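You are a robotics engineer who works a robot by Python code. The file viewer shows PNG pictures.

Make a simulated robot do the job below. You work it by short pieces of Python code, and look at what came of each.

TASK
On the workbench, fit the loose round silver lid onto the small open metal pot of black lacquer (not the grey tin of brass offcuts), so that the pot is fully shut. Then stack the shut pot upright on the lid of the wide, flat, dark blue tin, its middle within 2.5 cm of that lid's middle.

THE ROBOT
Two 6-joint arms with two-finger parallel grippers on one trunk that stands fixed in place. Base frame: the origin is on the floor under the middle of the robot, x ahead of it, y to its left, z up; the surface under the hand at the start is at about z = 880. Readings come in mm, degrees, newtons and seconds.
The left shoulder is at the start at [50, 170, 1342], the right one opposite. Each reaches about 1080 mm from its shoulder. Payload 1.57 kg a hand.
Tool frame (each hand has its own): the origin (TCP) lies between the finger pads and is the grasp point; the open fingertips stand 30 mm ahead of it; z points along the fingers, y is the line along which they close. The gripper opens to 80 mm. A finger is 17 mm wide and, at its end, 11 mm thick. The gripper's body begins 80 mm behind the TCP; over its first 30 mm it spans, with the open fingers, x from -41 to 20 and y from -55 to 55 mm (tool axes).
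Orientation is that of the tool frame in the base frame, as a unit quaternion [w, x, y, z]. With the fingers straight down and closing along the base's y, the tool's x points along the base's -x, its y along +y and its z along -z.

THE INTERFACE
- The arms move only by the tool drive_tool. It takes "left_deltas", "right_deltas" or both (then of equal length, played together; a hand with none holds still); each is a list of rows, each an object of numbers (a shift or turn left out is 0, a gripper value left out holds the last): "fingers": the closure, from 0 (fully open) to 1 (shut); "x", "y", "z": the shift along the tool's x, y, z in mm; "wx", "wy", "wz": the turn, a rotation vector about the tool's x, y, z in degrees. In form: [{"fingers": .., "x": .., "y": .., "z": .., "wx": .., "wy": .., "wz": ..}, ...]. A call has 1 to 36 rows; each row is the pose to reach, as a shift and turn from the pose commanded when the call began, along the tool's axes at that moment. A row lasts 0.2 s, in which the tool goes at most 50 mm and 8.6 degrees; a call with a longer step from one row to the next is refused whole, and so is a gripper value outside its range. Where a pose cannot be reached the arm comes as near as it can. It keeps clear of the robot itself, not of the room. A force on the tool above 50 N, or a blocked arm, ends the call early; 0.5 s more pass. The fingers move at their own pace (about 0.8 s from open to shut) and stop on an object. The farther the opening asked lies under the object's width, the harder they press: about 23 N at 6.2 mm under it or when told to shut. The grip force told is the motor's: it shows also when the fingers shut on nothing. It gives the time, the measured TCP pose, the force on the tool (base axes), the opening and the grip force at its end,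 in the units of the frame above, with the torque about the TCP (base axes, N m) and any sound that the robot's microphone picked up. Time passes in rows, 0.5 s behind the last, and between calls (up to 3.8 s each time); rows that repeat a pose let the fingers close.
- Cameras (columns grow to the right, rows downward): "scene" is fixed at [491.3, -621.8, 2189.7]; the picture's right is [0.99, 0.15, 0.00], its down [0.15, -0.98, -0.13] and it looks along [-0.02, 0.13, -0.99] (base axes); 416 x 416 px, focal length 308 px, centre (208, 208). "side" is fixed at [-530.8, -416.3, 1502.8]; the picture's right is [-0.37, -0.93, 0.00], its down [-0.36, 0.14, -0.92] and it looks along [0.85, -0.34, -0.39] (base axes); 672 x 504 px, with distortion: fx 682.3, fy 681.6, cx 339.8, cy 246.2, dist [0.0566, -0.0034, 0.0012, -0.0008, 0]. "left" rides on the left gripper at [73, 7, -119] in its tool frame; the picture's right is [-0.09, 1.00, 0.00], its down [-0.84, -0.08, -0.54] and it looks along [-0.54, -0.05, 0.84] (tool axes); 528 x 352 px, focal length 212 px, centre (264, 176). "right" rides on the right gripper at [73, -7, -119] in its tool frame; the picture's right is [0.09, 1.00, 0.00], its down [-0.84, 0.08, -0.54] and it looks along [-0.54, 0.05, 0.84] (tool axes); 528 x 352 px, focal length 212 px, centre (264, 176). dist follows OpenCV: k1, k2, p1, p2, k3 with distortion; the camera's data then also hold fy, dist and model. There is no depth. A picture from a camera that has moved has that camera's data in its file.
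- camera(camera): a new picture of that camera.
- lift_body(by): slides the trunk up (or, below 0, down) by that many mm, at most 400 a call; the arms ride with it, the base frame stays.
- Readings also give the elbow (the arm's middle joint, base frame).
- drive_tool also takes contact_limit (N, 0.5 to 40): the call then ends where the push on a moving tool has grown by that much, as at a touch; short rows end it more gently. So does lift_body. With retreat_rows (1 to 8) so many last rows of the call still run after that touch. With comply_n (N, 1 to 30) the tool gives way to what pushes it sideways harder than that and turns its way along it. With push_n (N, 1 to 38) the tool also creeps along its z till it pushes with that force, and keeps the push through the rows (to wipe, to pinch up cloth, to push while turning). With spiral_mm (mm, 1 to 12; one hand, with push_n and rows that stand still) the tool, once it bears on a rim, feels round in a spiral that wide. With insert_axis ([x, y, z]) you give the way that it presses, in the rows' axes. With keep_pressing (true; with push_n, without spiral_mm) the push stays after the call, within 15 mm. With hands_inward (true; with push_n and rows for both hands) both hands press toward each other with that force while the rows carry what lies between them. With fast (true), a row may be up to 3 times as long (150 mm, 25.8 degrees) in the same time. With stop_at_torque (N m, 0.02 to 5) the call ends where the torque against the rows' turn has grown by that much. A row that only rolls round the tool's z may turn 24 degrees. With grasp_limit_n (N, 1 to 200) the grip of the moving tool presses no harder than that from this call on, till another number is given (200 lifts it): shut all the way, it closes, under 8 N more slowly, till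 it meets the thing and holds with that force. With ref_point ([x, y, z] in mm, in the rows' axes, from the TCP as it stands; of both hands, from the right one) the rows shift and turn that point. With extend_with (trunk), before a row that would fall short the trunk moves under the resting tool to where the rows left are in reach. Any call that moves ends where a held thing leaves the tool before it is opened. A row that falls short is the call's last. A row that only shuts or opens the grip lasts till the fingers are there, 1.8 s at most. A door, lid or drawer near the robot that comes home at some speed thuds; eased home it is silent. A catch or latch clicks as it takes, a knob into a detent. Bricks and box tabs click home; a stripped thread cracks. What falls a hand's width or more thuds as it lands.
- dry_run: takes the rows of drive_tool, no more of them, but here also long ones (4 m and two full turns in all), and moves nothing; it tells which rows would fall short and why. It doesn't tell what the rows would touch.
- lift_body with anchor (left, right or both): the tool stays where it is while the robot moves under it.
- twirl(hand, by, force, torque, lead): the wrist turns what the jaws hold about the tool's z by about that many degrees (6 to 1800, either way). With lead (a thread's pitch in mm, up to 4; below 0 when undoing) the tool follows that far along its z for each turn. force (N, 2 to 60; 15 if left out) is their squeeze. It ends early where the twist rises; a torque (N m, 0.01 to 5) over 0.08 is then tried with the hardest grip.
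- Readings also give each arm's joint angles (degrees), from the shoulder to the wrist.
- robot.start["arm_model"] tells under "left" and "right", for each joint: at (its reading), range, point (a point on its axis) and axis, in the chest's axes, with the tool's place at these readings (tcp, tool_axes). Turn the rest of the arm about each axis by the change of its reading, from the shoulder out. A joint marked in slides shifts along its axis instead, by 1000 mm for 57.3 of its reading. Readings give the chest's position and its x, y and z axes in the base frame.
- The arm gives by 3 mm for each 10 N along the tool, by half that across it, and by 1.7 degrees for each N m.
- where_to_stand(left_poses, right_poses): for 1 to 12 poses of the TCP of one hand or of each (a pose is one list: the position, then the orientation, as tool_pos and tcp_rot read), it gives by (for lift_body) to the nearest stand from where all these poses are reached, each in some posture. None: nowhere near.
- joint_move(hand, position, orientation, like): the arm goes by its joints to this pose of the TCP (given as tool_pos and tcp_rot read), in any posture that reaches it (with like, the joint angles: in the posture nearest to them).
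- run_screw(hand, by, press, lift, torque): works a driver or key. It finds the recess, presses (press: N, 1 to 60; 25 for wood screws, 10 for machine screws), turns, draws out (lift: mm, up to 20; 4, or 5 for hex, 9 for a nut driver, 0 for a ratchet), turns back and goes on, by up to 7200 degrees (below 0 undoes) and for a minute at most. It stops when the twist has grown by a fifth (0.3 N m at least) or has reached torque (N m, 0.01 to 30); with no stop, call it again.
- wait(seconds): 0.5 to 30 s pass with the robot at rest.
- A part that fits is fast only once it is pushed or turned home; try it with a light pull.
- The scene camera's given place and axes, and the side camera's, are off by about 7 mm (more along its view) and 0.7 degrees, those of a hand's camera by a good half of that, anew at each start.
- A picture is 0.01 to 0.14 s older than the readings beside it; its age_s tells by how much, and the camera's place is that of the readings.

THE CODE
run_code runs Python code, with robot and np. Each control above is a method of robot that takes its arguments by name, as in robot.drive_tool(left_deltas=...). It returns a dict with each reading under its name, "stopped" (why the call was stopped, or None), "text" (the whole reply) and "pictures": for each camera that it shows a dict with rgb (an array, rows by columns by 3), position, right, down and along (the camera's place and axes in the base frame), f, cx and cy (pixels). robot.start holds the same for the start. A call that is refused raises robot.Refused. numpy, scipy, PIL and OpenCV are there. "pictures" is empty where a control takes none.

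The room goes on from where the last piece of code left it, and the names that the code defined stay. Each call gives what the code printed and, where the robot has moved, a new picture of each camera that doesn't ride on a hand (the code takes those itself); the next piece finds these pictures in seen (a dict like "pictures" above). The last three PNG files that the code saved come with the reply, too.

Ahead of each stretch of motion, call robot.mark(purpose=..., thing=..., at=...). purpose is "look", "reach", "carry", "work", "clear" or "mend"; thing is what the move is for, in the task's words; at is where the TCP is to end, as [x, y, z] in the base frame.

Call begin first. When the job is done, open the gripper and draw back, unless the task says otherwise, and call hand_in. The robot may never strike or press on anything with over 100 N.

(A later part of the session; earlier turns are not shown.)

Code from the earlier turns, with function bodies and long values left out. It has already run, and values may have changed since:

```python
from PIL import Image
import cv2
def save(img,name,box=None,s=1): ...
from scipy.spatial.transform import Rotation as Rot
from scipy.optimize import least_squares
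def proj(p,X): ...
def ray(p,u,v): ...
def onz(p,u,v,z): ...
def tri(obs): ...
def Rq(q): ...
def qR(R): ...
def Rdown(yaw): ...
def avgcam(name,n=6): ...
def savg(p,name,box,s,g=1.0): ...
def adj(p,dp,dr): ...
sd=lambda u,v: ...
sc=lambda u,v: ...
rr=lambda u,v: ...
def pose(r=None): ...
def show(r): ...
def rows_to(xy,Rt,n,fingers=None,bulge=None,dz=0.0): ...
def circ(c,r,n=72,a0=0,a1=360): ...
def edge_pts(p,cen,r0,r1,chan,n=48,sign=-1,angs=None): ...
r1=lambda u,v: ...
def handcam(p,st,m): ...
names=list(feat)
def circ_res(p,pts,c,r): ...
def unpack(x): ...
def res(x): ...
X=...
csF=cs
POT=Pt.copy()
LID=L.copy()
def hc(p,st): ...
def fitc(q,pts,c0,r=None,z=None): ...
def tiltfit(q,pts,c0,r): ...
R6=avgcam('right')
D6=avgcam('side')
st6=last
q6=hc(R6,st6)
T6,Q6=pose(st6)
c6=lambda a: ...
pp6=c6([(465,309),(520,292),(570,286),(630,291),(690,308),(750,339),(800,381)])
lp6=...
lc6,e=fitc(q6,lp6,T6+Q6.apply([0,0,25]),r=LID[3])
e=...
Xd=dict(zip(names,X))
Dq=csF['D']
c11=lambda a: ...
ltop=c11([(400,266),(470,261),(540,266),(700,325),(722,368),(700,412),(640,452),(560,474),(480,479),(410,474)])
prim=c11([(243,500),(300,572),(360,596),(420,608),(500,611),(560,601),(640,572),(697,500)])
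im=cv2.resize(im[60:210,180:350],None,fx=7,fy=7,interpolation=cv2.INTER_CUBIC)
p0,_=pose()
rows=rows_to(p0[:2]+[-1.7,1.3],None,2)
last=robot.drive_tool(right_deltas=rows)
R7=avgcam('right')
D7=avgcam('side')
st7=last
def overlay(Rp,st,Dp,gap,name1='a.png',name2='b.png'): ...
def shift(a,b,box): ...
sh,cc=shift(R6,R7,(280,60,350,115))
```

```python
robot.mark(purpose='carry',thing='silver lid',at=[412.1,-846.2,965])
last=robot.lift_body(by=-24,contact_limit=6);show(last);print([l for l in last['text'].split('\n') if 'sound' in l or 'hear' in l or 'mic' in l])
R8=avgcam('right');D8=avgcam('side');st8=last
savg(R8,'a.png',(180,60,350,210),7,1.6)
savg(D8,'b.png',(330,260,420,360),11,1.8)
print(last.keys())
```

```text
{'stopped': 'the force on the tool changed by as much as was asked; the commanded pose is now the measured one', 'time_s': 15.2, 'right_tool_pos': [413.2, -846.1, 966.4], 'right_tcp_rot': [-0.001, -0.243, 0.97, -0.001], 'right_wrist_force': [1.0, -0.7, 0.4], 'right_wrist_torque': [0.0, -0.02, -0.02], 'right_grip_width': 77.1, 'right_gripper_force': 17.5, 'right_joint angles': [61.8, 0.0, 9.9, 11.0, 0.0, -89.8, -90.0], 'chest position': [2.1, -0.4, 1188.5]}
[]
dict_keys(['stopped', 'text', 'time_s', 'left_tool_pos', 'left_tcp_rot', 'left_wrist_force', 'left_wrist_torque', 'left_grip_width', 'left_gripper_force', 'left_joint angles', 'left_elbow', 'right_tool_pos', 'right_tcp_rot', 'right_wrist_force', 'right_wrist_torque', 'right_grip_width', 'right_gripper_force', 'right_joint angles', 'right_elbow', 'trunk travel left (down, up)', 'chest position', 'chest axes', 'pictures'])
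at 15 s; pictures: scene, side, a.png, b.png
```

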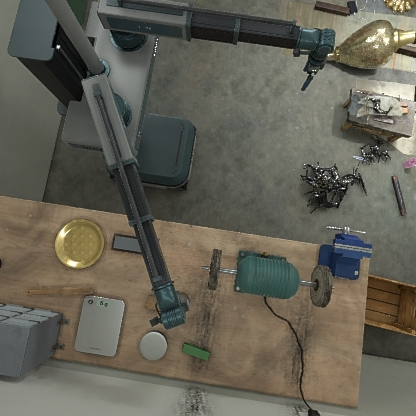

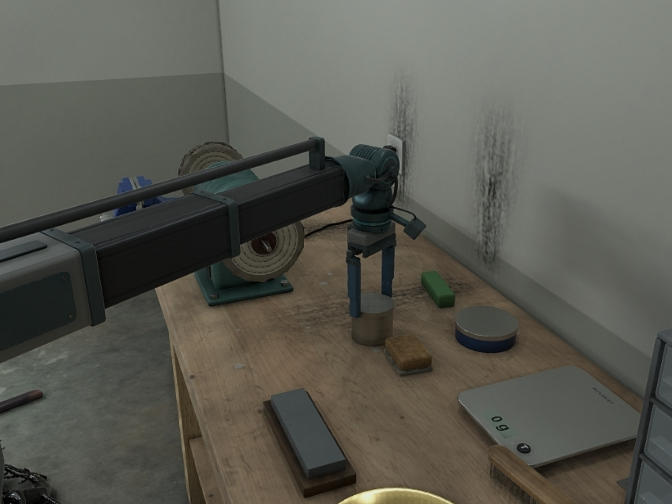

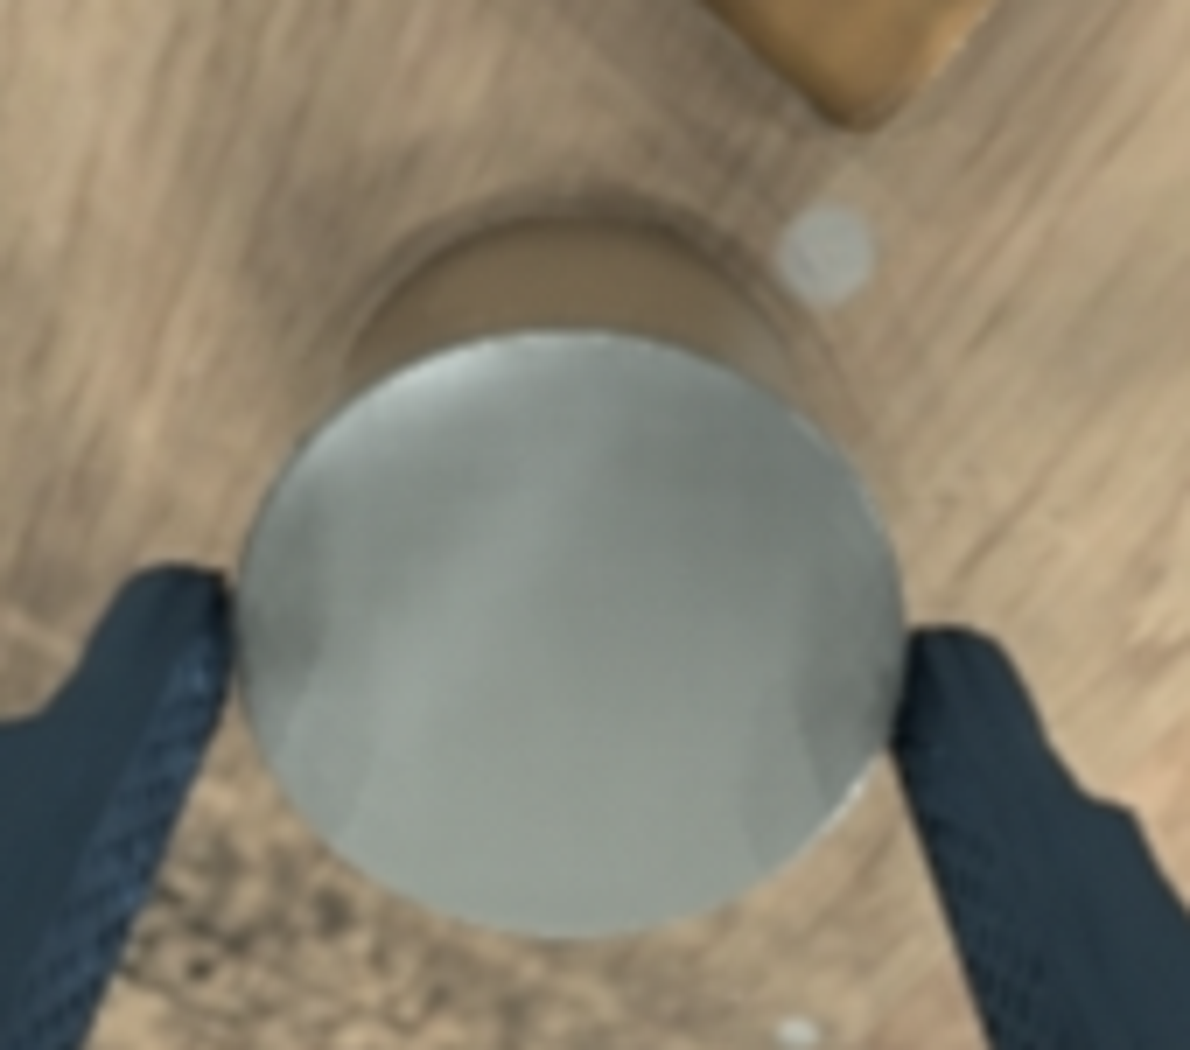

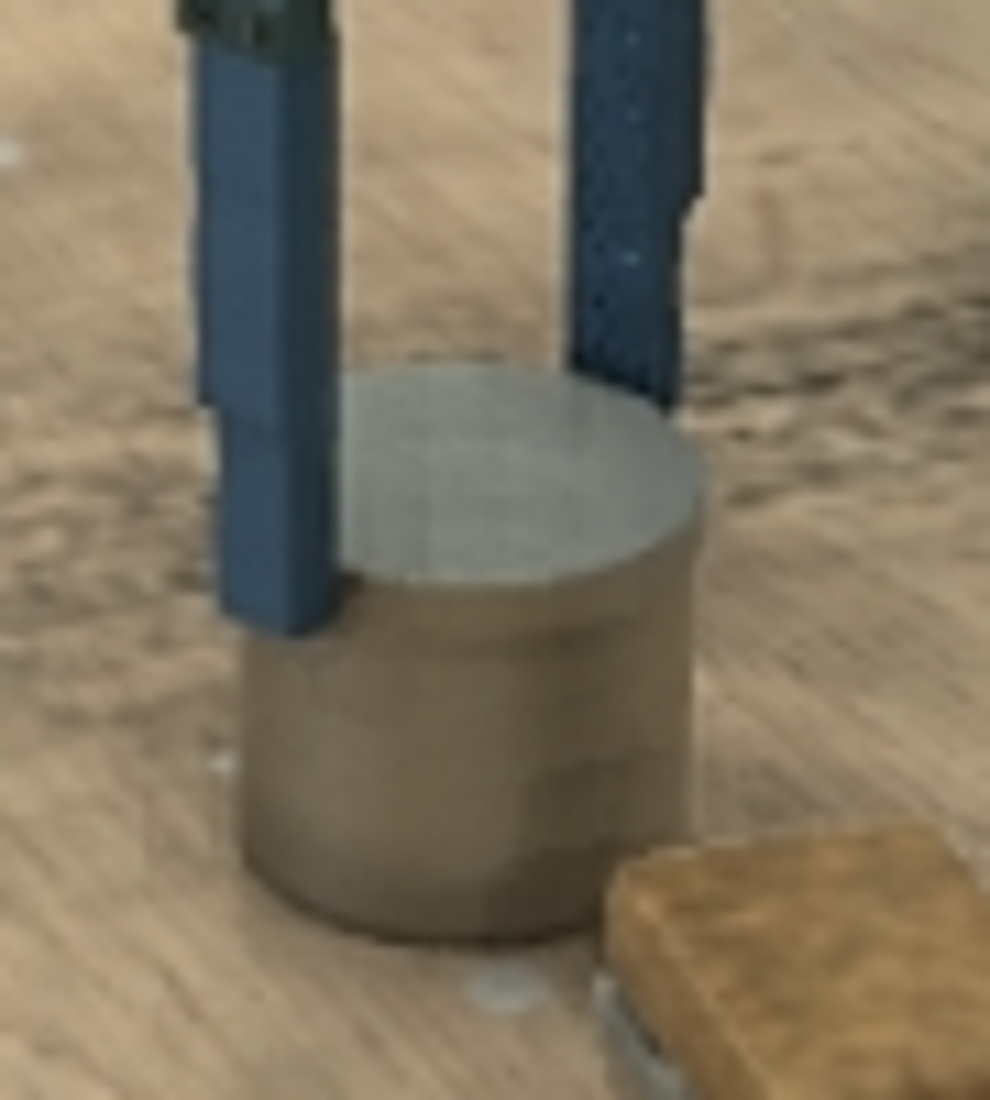

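```python
robot.mark(purpose='work',thing='silver lid',at=[413,-846.1,962])
last=robot.drive_tool(right_deltas=[dict(fingers=1.0)],grasp_limit_n=200);show(last)
last=robot.lift_body(by=-14,contact_limit=25);show(last);print(last['text'])
R9=avgcam('right');D9=avgcam('side');st9=last
savg(R9,'a.png',(180,60,350,210),7,1.6)
savg(D9,'b.png',(330,260,420,360),11,1.8)
```

```text
{'stopped': None, 'time_s': 16.1, 'right_tool_pos': [413.2, -846.2, 966.4], 'right_tcp_rot': [-0.001, -0.243, 0.97, 0.0], 'right_wrist_force': [1.1, 0.1, -1.0], 'right_wrist_torque': [-0.01, -0.02, -0.01], 'right_grip_width': 76.8, 'right_gripper_force': 22.4, 'right_joint angles': [61.8, 0.0, 9.9, 11.0, 0.0, -89.9, -90.0], 'chest position': [2.1, -0.4, 1188.6]}
{'stopped': None, 'time_s': 17.7, 'right_tool_pos': [412.9, -846.9, 953.7], 'right_tcp_rot': [-0.002, -0.246, 0.969, -0.003], 'right_wrist_force': [1.2, -1.7, 12.7], 'right_wrist_torque': [-0.03, 0.01, 0.07], 'right_grip_width': 76.8, 'right_gripper_force': 22.4, 'right_joint angles': [61.8, 0.0, 9.9, 11.0, -0.1, -89.7, -90.2], 'chest position': [1.6, -0.8, 1174.6]}
time_s: 17.7
left_tool_pos: [793.4, 168.8, 955.3]
left_tcp_rot: [0.0, -0.001, 1.0, 0.0]
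left_wrist_force: [0.3, -0.1, 0.3]
left_wrist_torque: [-0.02, 0.0, 0.0]
left_grip_width: 80.0
left_gripper_force: 0.0
left_joint angles: [0.0, 0.0, 8.6, 11.0, 0.0, -90.1, 0.0]
left_elbow: [692.6, 171.1, 1176.8]
right_tool_pos: [412.9, -846.9, 953.7]
right_tcp_rot: [-0.002, -0.246, 0.969, -0.003]
right_wrist_force: [1.2, -1.7, 12.7]
right_wrist_torque: [-0.03, 0.01, 0.07]
right_grip_width: 76.8
right_gripper_force: 22.4
right_joint angles: [61.8, 0.0, 9.9, 11.0, -0.1, -89.7, -90.2]
right_elbow: [363.1, -758.1, 1177.0]
trunk travel left (down, up): [-680.0, 290.0]
chest position: [1.6, -0.8, 1174.6]
chest axes: [[1.0, 0.0, -0.0008], [0.0, 1.0, 0.0], [0.0008, 0.0, 1.0]]
heard: snap
at 18 s; pictures: scene, side, a.png, b.png
```

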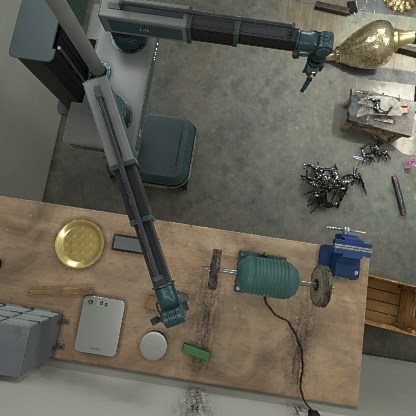

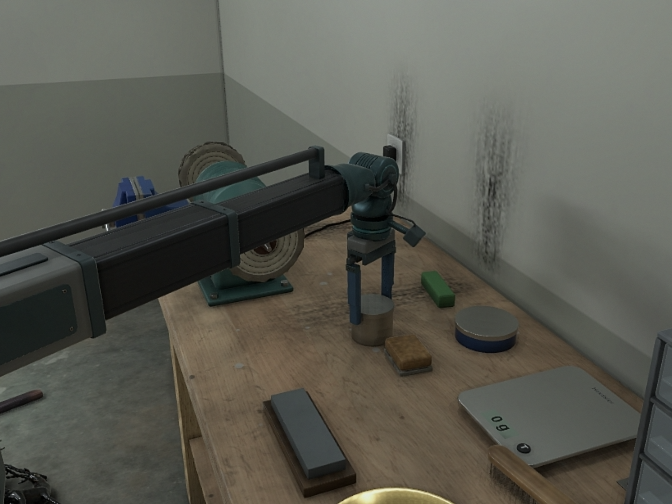

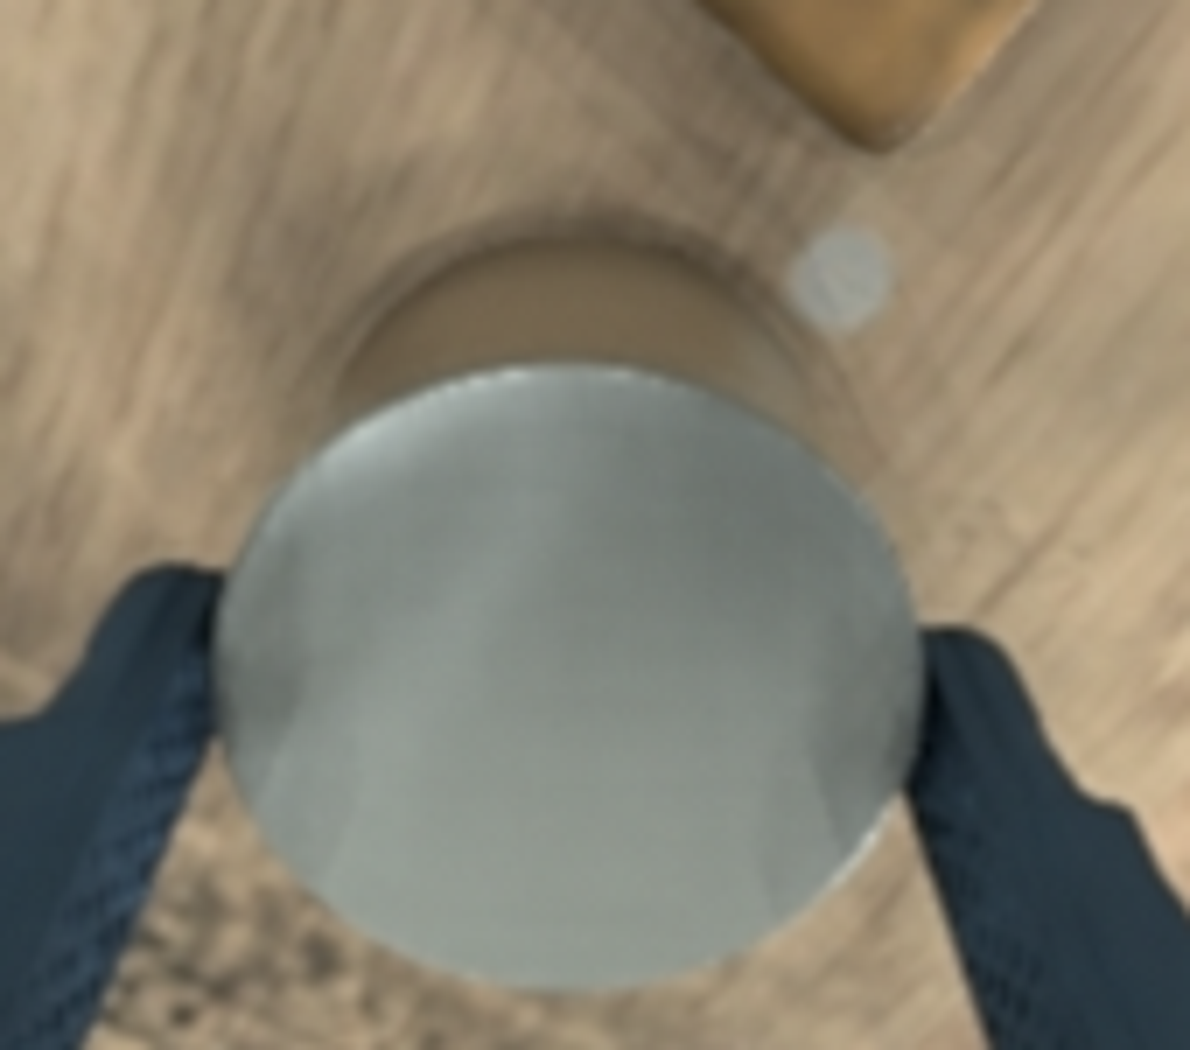

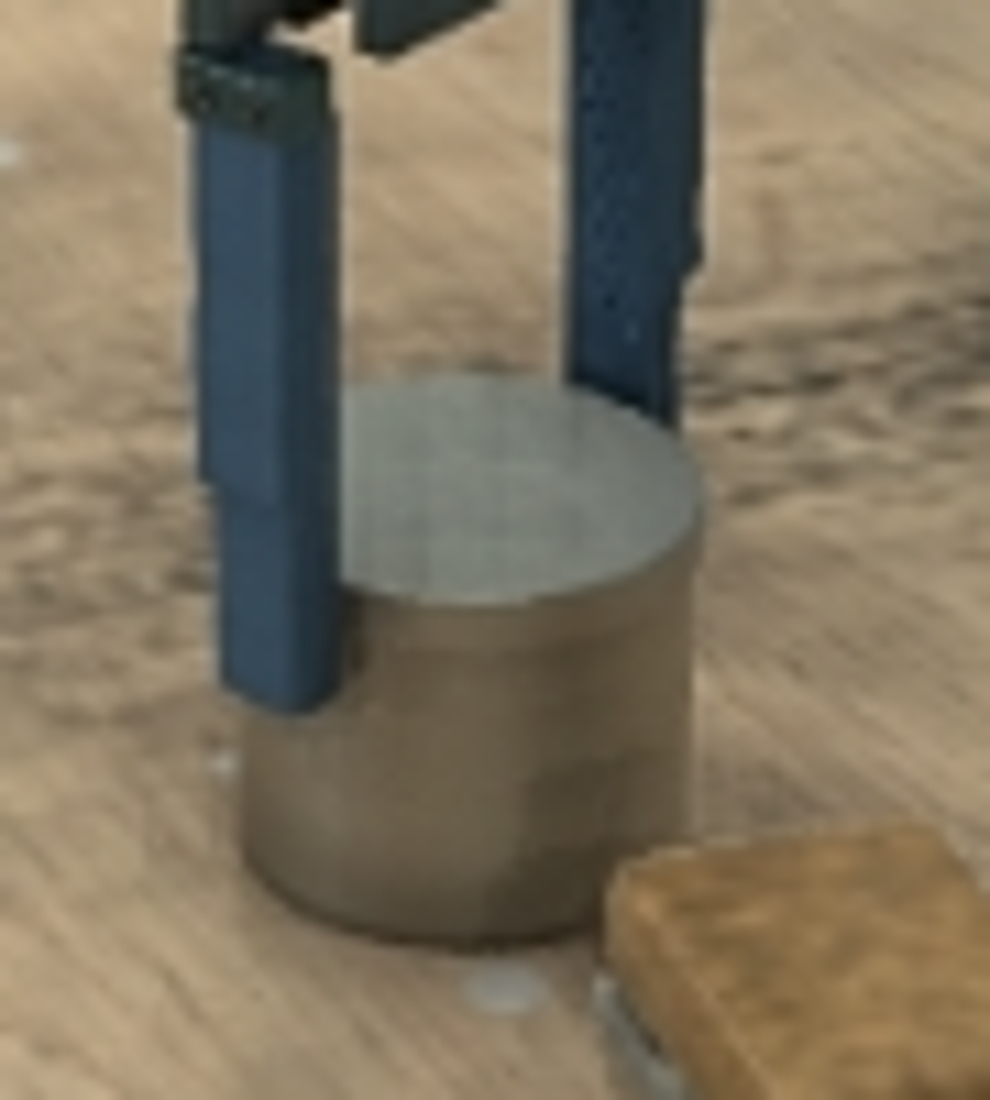

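```python
robot.mark(purpose='work',thing='shut pot of black lacquer',at=[413,-846.5,963])
last=robot.lift_body(by=11);show(last);print([l for l in last['text'].split('\n') if 'heard' in l])
R10=avgcam('right');D10=avgcam('side');st10=last
savg(R10,'a.png',(180,60,350,210),7,1.6)
savg(D10,'b.png',(330,260,420,360),11,1.8)
savg(D10,'c.png',(440,290,540,365),10,1.8)
```

```text
{'stopped': None, 'time_s': 18.6, 'right_tool_pos': [413.6, -845.7, 963.9], 'right_tcp_rot': [-0.001, -0.244, 0.97, -0.001], 'right_wrist_force': [0.3, -0.4, -1.4], 'right_wrist_torque': [0.02, 0.03, 0.01], 'right_grip_width': 76.8, 'right_gripper_force': 22.7, 'right_joint angles': [61.8, 0.0, 9.9, 11.0, -0.1, -89.9, -90.0], 'chest position': [1.8, -1.7, 1185.4]}
[]
at 19 s; pictures: scene, side, a.png, b.png, c.png
```

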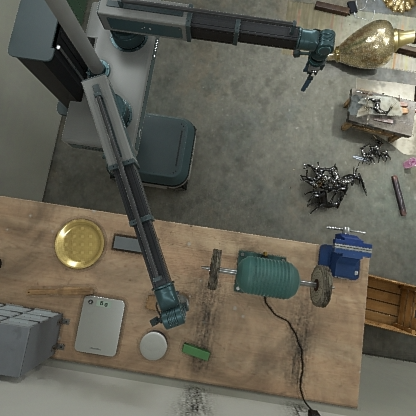

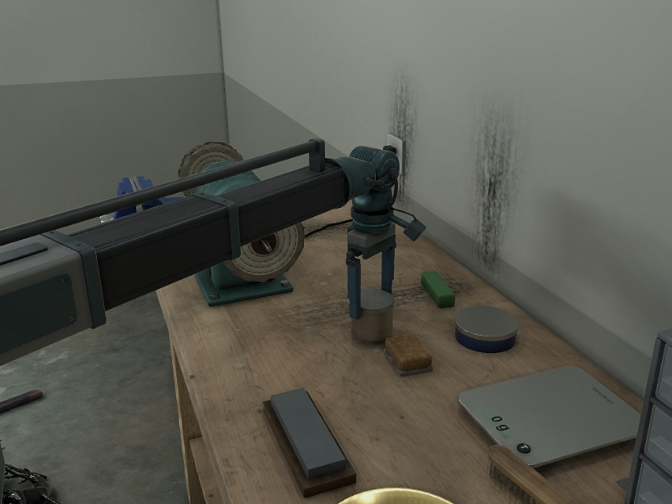

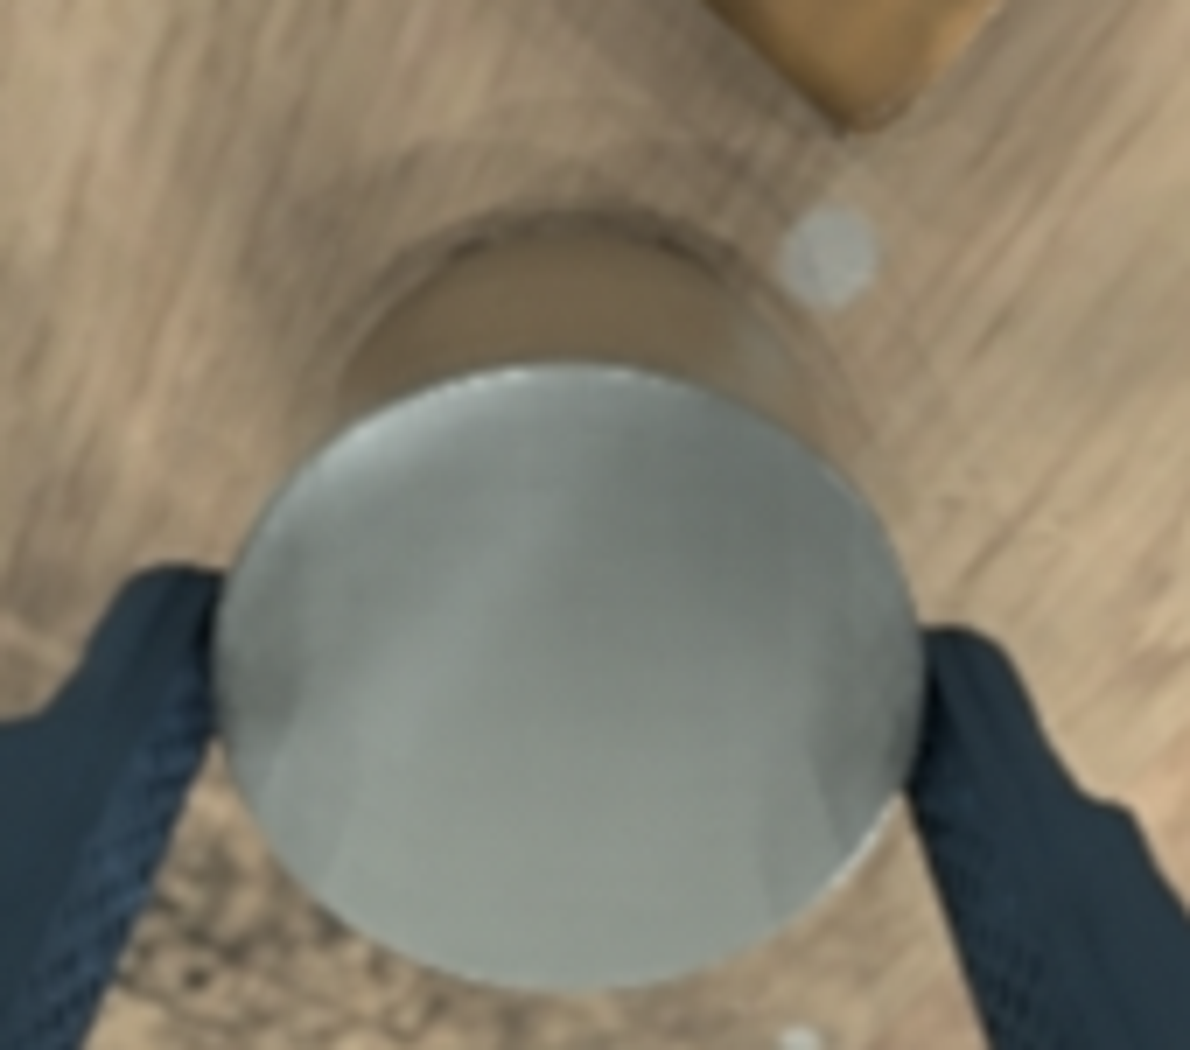

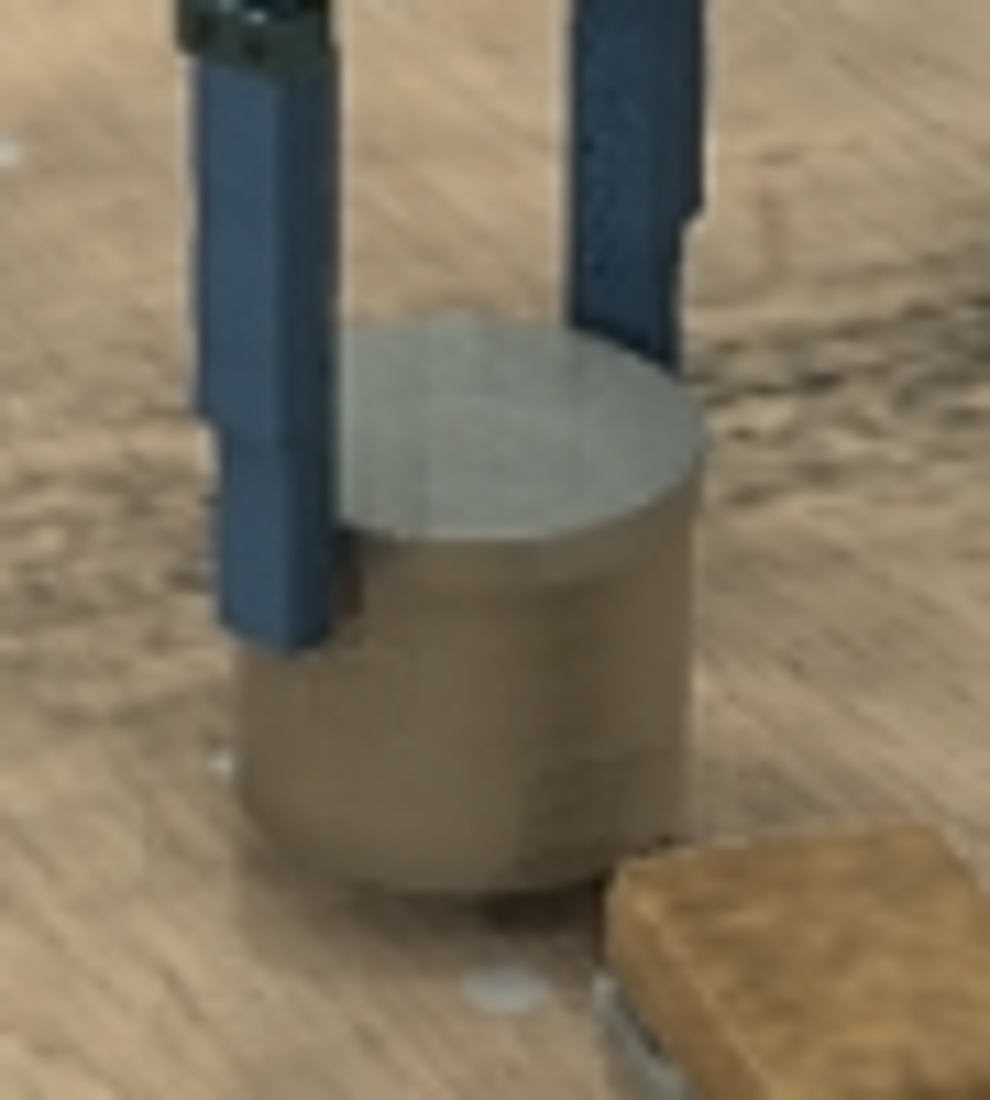

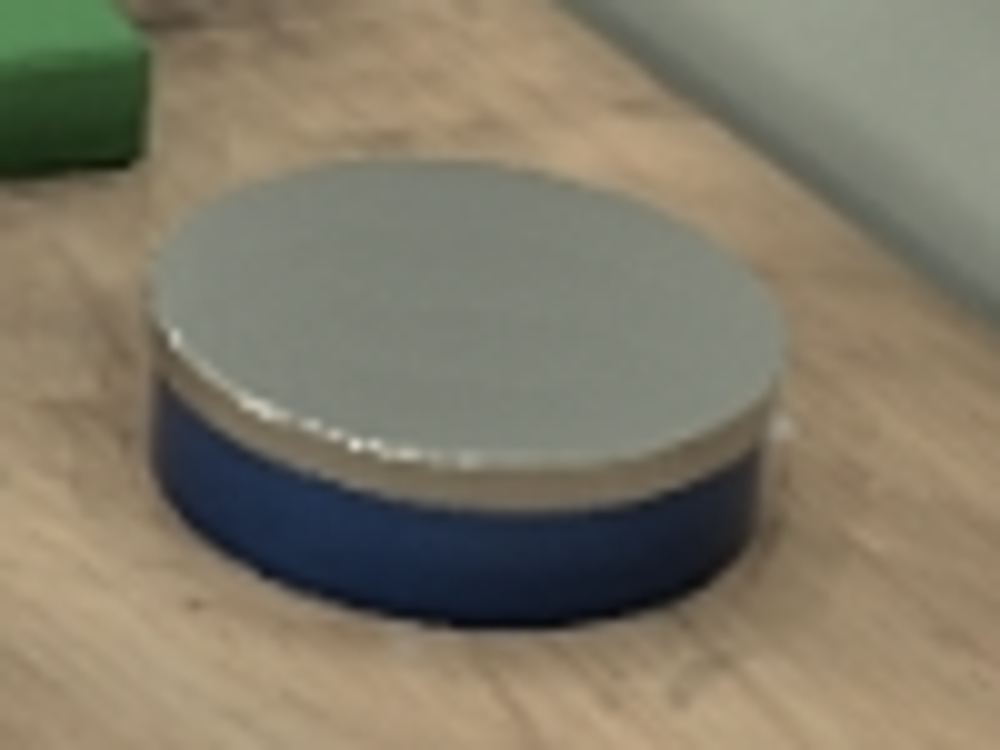

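```python
print(Xd['tin'])
tp=np.array([(150,285),(175,337),(255,405),(360,443),(470,461),(580,464),(690,440),(765,395),(788,340),(745,255),(640,198),(520,165),(410,157),(300,172),(200,220)])/10+[440,290]
for z in (908,911): 
    print('side',fitc(Dq,tp,[334,-1028,z],z=z)); print('scene',onz(csF['S'],*sc(141,757),z))
print('wall',onz(Dq,440+560/10,290,880),onz(Dq,540,290+32,880))
TIN=np.array([333.5,-1027.8])
p0,_=pose()
rows=rows_to(TIN,None,10)
print(robot.dry_run(right_deltas=rows)['text'])
```

```text
[  333.77173937 -1026.00604528   910.61665461]
side (array([  340.34155317, -1031.24845603,   908.        ,    53.39866553]), np.float64(0.3017185236448099))
scene [  333.55661794 -1026.6333799    908.        ]
side (array([  335.91489889, -1028.13179278,   911.        ,    53.12704605]), np.float64(0.30171840738455613))
scene [  333.92688157 -1025.68336208   911.        ]
wall [  478.66806146 -1143.58273584   880.        ] [  342.02151289 -1145.631188     880.        ]
right hand would fall short: row 8, 9, 10 (row 8: joint 2, 3 at its end (1 is at the shoulder); short by 18.0 mm and 0.0 degrees; no clear posture reaches the last pose from here; with extend_with the robot looks for a place from which the rows are in reach)
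at 19 s; pictures: scene, side
```

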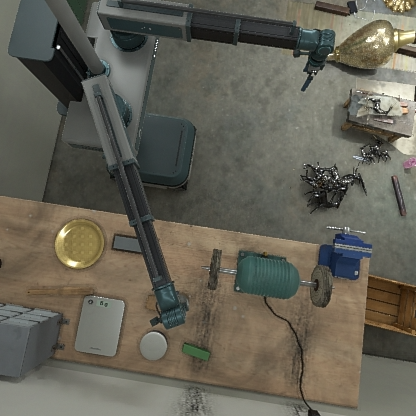

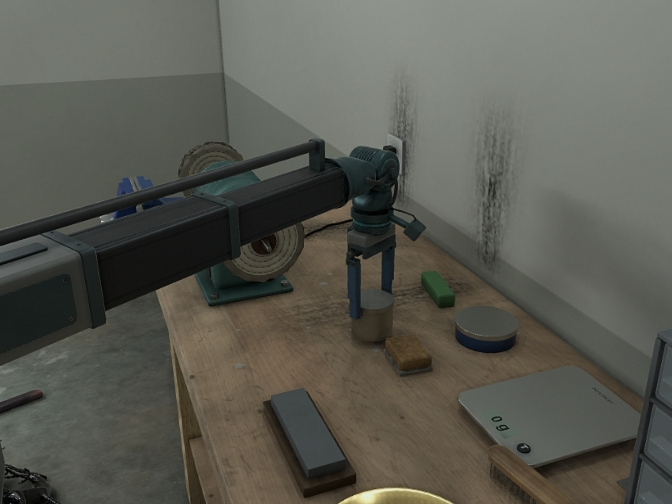

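```python
TIN=np.array([334.3,-1026.5])
SH=np.array([50,-170.]);u=(TIN-SH)/np.linalg.norm(TIN-SH);print(u,np.linalg.norm(TIN-SH))
p0,Q0_=pose()
def one(xy,Rt,dz=0):
    v=Q0_.inv().apply(np.r_[xy-p0[:2],dz]);w=(Q0_.inv()*Rt).as_rotvec(degrees=True)
    return [dict(x=float(v[0]),y=float(v[1]),z=float(v[2]),wx=float(w[0]),wy=float(w[1]),wz=float(w[2]))]
for back in (0,5,10,14,18,22):
    print('back',back,robot.dry_run(right_deltas=one(TIN-u*back,Q0_))['text'][:150])
ax=np.cross([0,0,-1],np.r_[u,0])
for t in (1,2,3,4,5):
    Rt=Rot.from_rotvec(np.radians(t)*ax)*Q0_
    xy=TIN-u*np.sin(np.radians(t))*75
    print('tilt',t,Rt.apply([0,0,1]).round(3),robot.dry_run(right_deltas=one(xy,Rt))['text'][:150])
```

```text
[ 0.31503077 -0.94908146] 902.4515167032521
back 0 right hand would fall short: row 1 (row 1: joint 2, 3 at its end (1 is at the shoulder); short by 37.0 mm and 0.0 degrees; no clear posture reaches th
back 5 right hand would fall short: row 1 (row 1: joint 2, 3 at its end (1 is at the shoulder); short by 31.0 mm and 0.0 degrees; no clear posture reaches th
back 10 right hand would fall short: row 1 (row 1: joint 2, 3 at its end (1 is at the shoulder); short by 24.0 mm and 0.0 degrees; no clear posture reaches th
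back 14 right hand would fall short: row 1 (row 1: joint 2, 3 at its end (1 is at the shoulder); short by 19.0 mm and 0.0 degrees; no clear posture reaches th
back 18 right hand would fall short: row 1 (row 1: joint 2, 3 at its end (1 is at the shoulder); short by 12.0 mm and 0.0 degrees; no clear posture reaches th
back 22 right hand would fall short: row 1 (row 1: joint 2, 3 at its end (1 is at the shoulder); short by 8.0 mm and 0.0 degrees; no clear posture reaches the
tilt 1 [ 0.004 -0.019 -1.   ] right hand would fall short: row 1 (row 1: joint 2, 3 at its end (1 is at the shoulder); short by 31.0 mm and 0.0 degrees; no clear posture reaches th
tilt 2 [ 0.01  -0.036 -0.999] right hand would fall short: row 1 (row 1: joint 2, 3 at its end (1 is at the shoulder); short by 25.0 mm and 0.0 degrees; no clear posture reaches th
tilt 3 [ 0.015 -0.052 -0.999] right hand would fall short: row 1 (row 1: joint 2, 3 at its end (1 is at the shoulder); short by 17.0 mm and 0.0 degrees; no clear posture reaches th
tilt 4 [ 0.021 -0.069 -0.997] right hand would fall short: row 1 (row 1: joint 2, 3 at its end (1 is at the shoulder); short by 10.0 mm and 0.0 degrees; no clear posture reaches th
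tilt 5 [ 0.026 -0.085 -0.996] every row is in reach
at 19 s; pictures: scene, side
```

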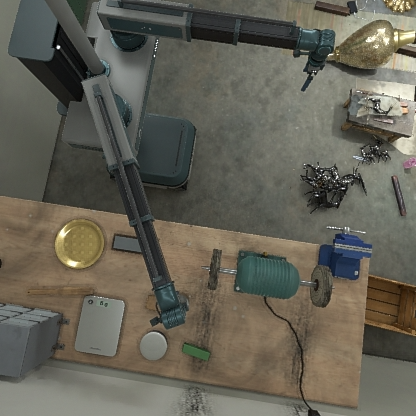

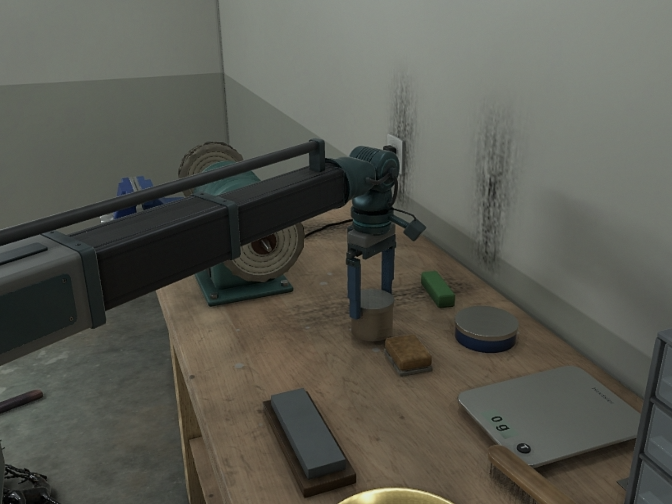

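```python
t=4.0
Rt=Rot.from_rotvec(np.radians(t)*ax)*Q0_
xy=TIN-u*(np.sin(np.radians(t))*76+9)
rows=rows_to(xy,Rt,11,dz=0.5)
txt=robot.dry_run(right_deltas=rows)['text'];print(xy,txt)
assert 'every row' in txt
robot.mark(purpose='carry',thing='shut pot of black lacquer',at=[float(xy[0]),float(xy[1]),987])
last=robot.lift_body(by=37);show(last)
assert last['stopped'] is None and last['right_grip_width']>75
last=robot.drive_tool(right_deltas=rows);show(last);print([l for l in last['text'].split('\n') if 'heard' in l])
R11=avgcam('right');D11=avgcam('side');S11=avgcam('scene');st11=last
savg(R11,'a.png',(150,30,380,230),5,1.5)
savg(D11,'b.png',(430,250,545,365),9,1.8)
```

```text
[  329.7945899  -1012.92671914] every row is in reach
{'stopped': None, 'time_s': 19.7, 'right_tool_pos': [413.1, -848.0, 1001.5], 'right_tcp_rot': [-0.001, -0.244, 0.97, -0.001], 'right_wrist_force': [0.2, -0.5, -1.9], 'right_wrist_torque': [-0.02, -0.06, -0.03], 'right_grip_width': 76.8, 'right_gripper_force': 22.8, 'right_joint angles': [61.8, 0.0, 9.9, 11.0, -0.1, -89.9, -90.0], 'chest position': [1.7, -1.9, 1222.5]}
{'stopped': None, 'time_s': 22.1, 'right_tool_pos': [328.2, -1012.9, 1001.1], 'right_tcp_rot': [0.0, -0.244, 0.969, -0.037], 'right_wrist_force': [0.6, -0.3, -2.2], 'right_wrist_torque': [-0.06, 0.01, 0.03], 'right_grip_width': 76.8, 'right_gripper_force': 22.4, 'right_joint angles': [71.7, 0.0, 13.3, 13.6, -0.2, -85.8, -99.9], 'chest position': [1.4, -2.3, 1222.0]}
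[]
at 22 s; pictures: scene, side, a.png, b.png
```

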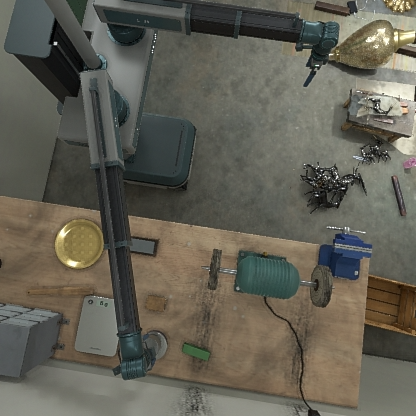

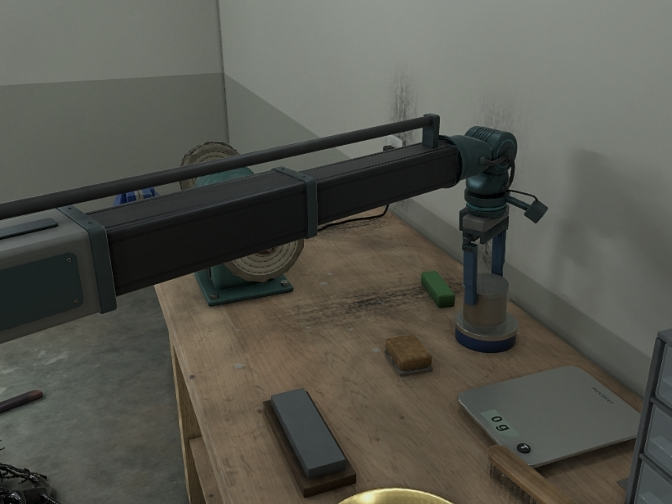

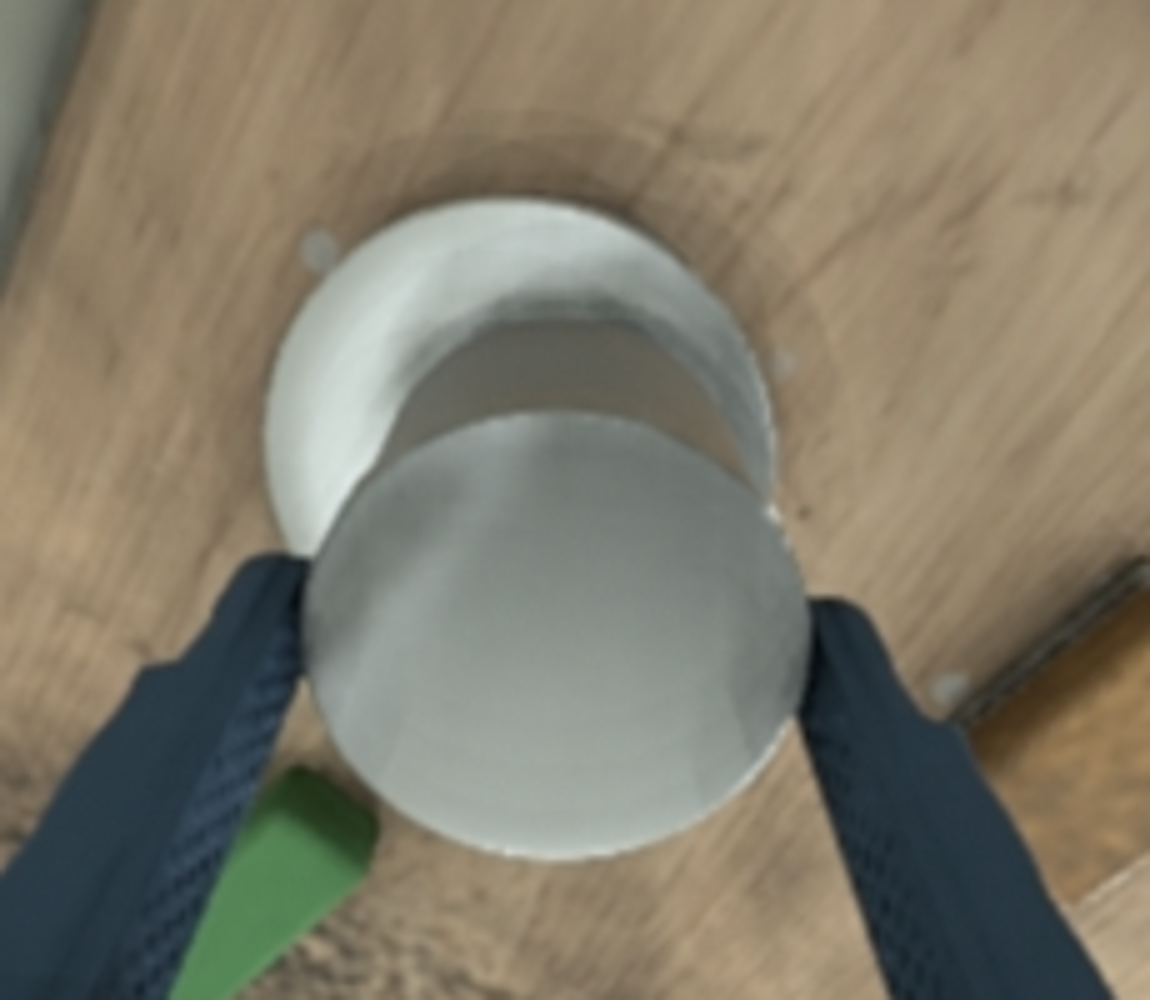

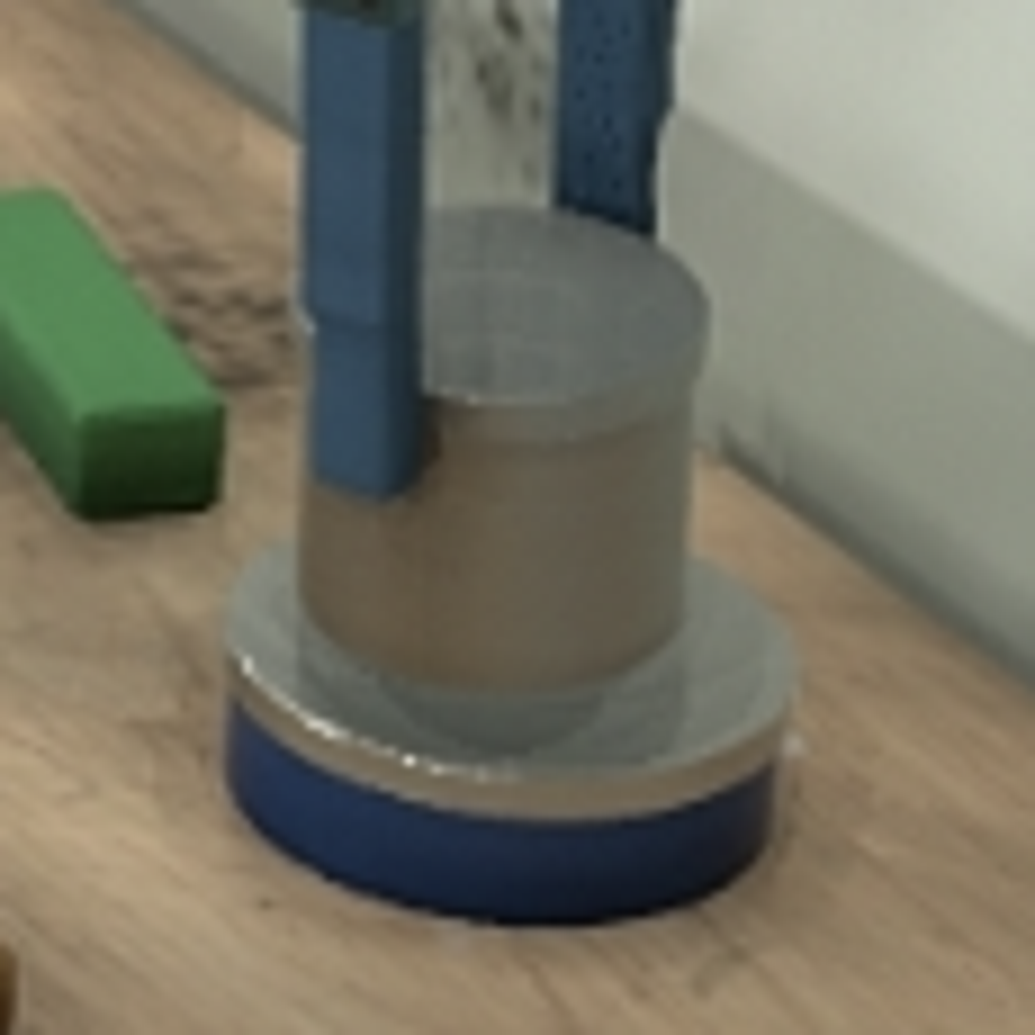

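```python
q11=hc(R11,st11);T11,Q11=pose(st11)
tp11=np.array([(285,540),(266,440),(282,350),(335,270),(420,213),(510,197),(600,210),(690,270),(750,360),(775,440),(773,490)])/5+[150,30]
for z in (908,911): print(fitc(q11,tp11,[334,-1027,z],z=z))
lp11=np.array([(305,620),(340,520),(420,445),(555,410),(690,445),(770,515),(810,630),(790,725),(700,822),(560,860),(430,830),(340,740)])/5+[150,30]
Ln=Q11.apply([0,0,1])
def f(x):
    C=T11+Q11.apply(circ([x[0],x[1],x[2]],37.3,720)); uv=proj(q11,C); out=[]
    for p_ in lp11:
        i=np.argmin(((uv-p_)**2).sum(1)); t_=uv[(i+1)%720]-uv[i-1]; t_/=np.linalg.norm(t_); out.append((p_-uv[i])@[-t_[1],t_[0]])
    return out
x=least_squares(f,[0.1,0.1,15]).x;print('lid in tool',x,'pot bottom',T11+Q11.apply(x+[0,0,61.5]))
```

```text
(array([  335.19991837, -1024.9104926 ,   908.        ,    53.729226  ]), np.float64(0.3230997165145565))
(array([  334.18308062, -1025.16993705,   911.        ,    52.98652161]), np.float64(0.3230997349055968))
lid in tool [-1.14523904  1.5935859  14.29062858] pot bottom [  329.82385071 -1016.39430191   925.38194778]
at 22 s; pictures: none, as the robot has not moved
```

```python
last=robot.lift_body(by=-18,contact_limit=2.5);show(last);print([l for l in last['text'].split('\n') if 'heard' in l])
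R12=avgcam('right');D12=avgcam('side');st12=last
savg(R12,'a.png',(150,30,380,230),5,1.5)
savg(D12,'b.png',(430,250,545,365),9,1.8)
```

```text
{'stopped': 'the force on the tool changed by as much as was asked; the commanded pose is now the measured one', 'time_s': 23.7, 'right_tool_pos': [328.8, -1013.3, 988.9], 'right_tcp_rot': [0.001, -0.244, 0.969, -0.035], 'right_wrist_force': [-0.6, 0.1, -2.5], 'right_wrist_torque': [-0.02, -0.01, -0.02], 'right_grip_width': 76.8, 'right_gripper_force': 22.7, 'right_joint angles': [71.7, 0.0, 13.4, 13.6, -0.2, -85.9, -99.9], 'chest position': [0.9, -2.0, 1210.5]}
[]
at 24 s; pictures: scene, side, a.png, b.png
```

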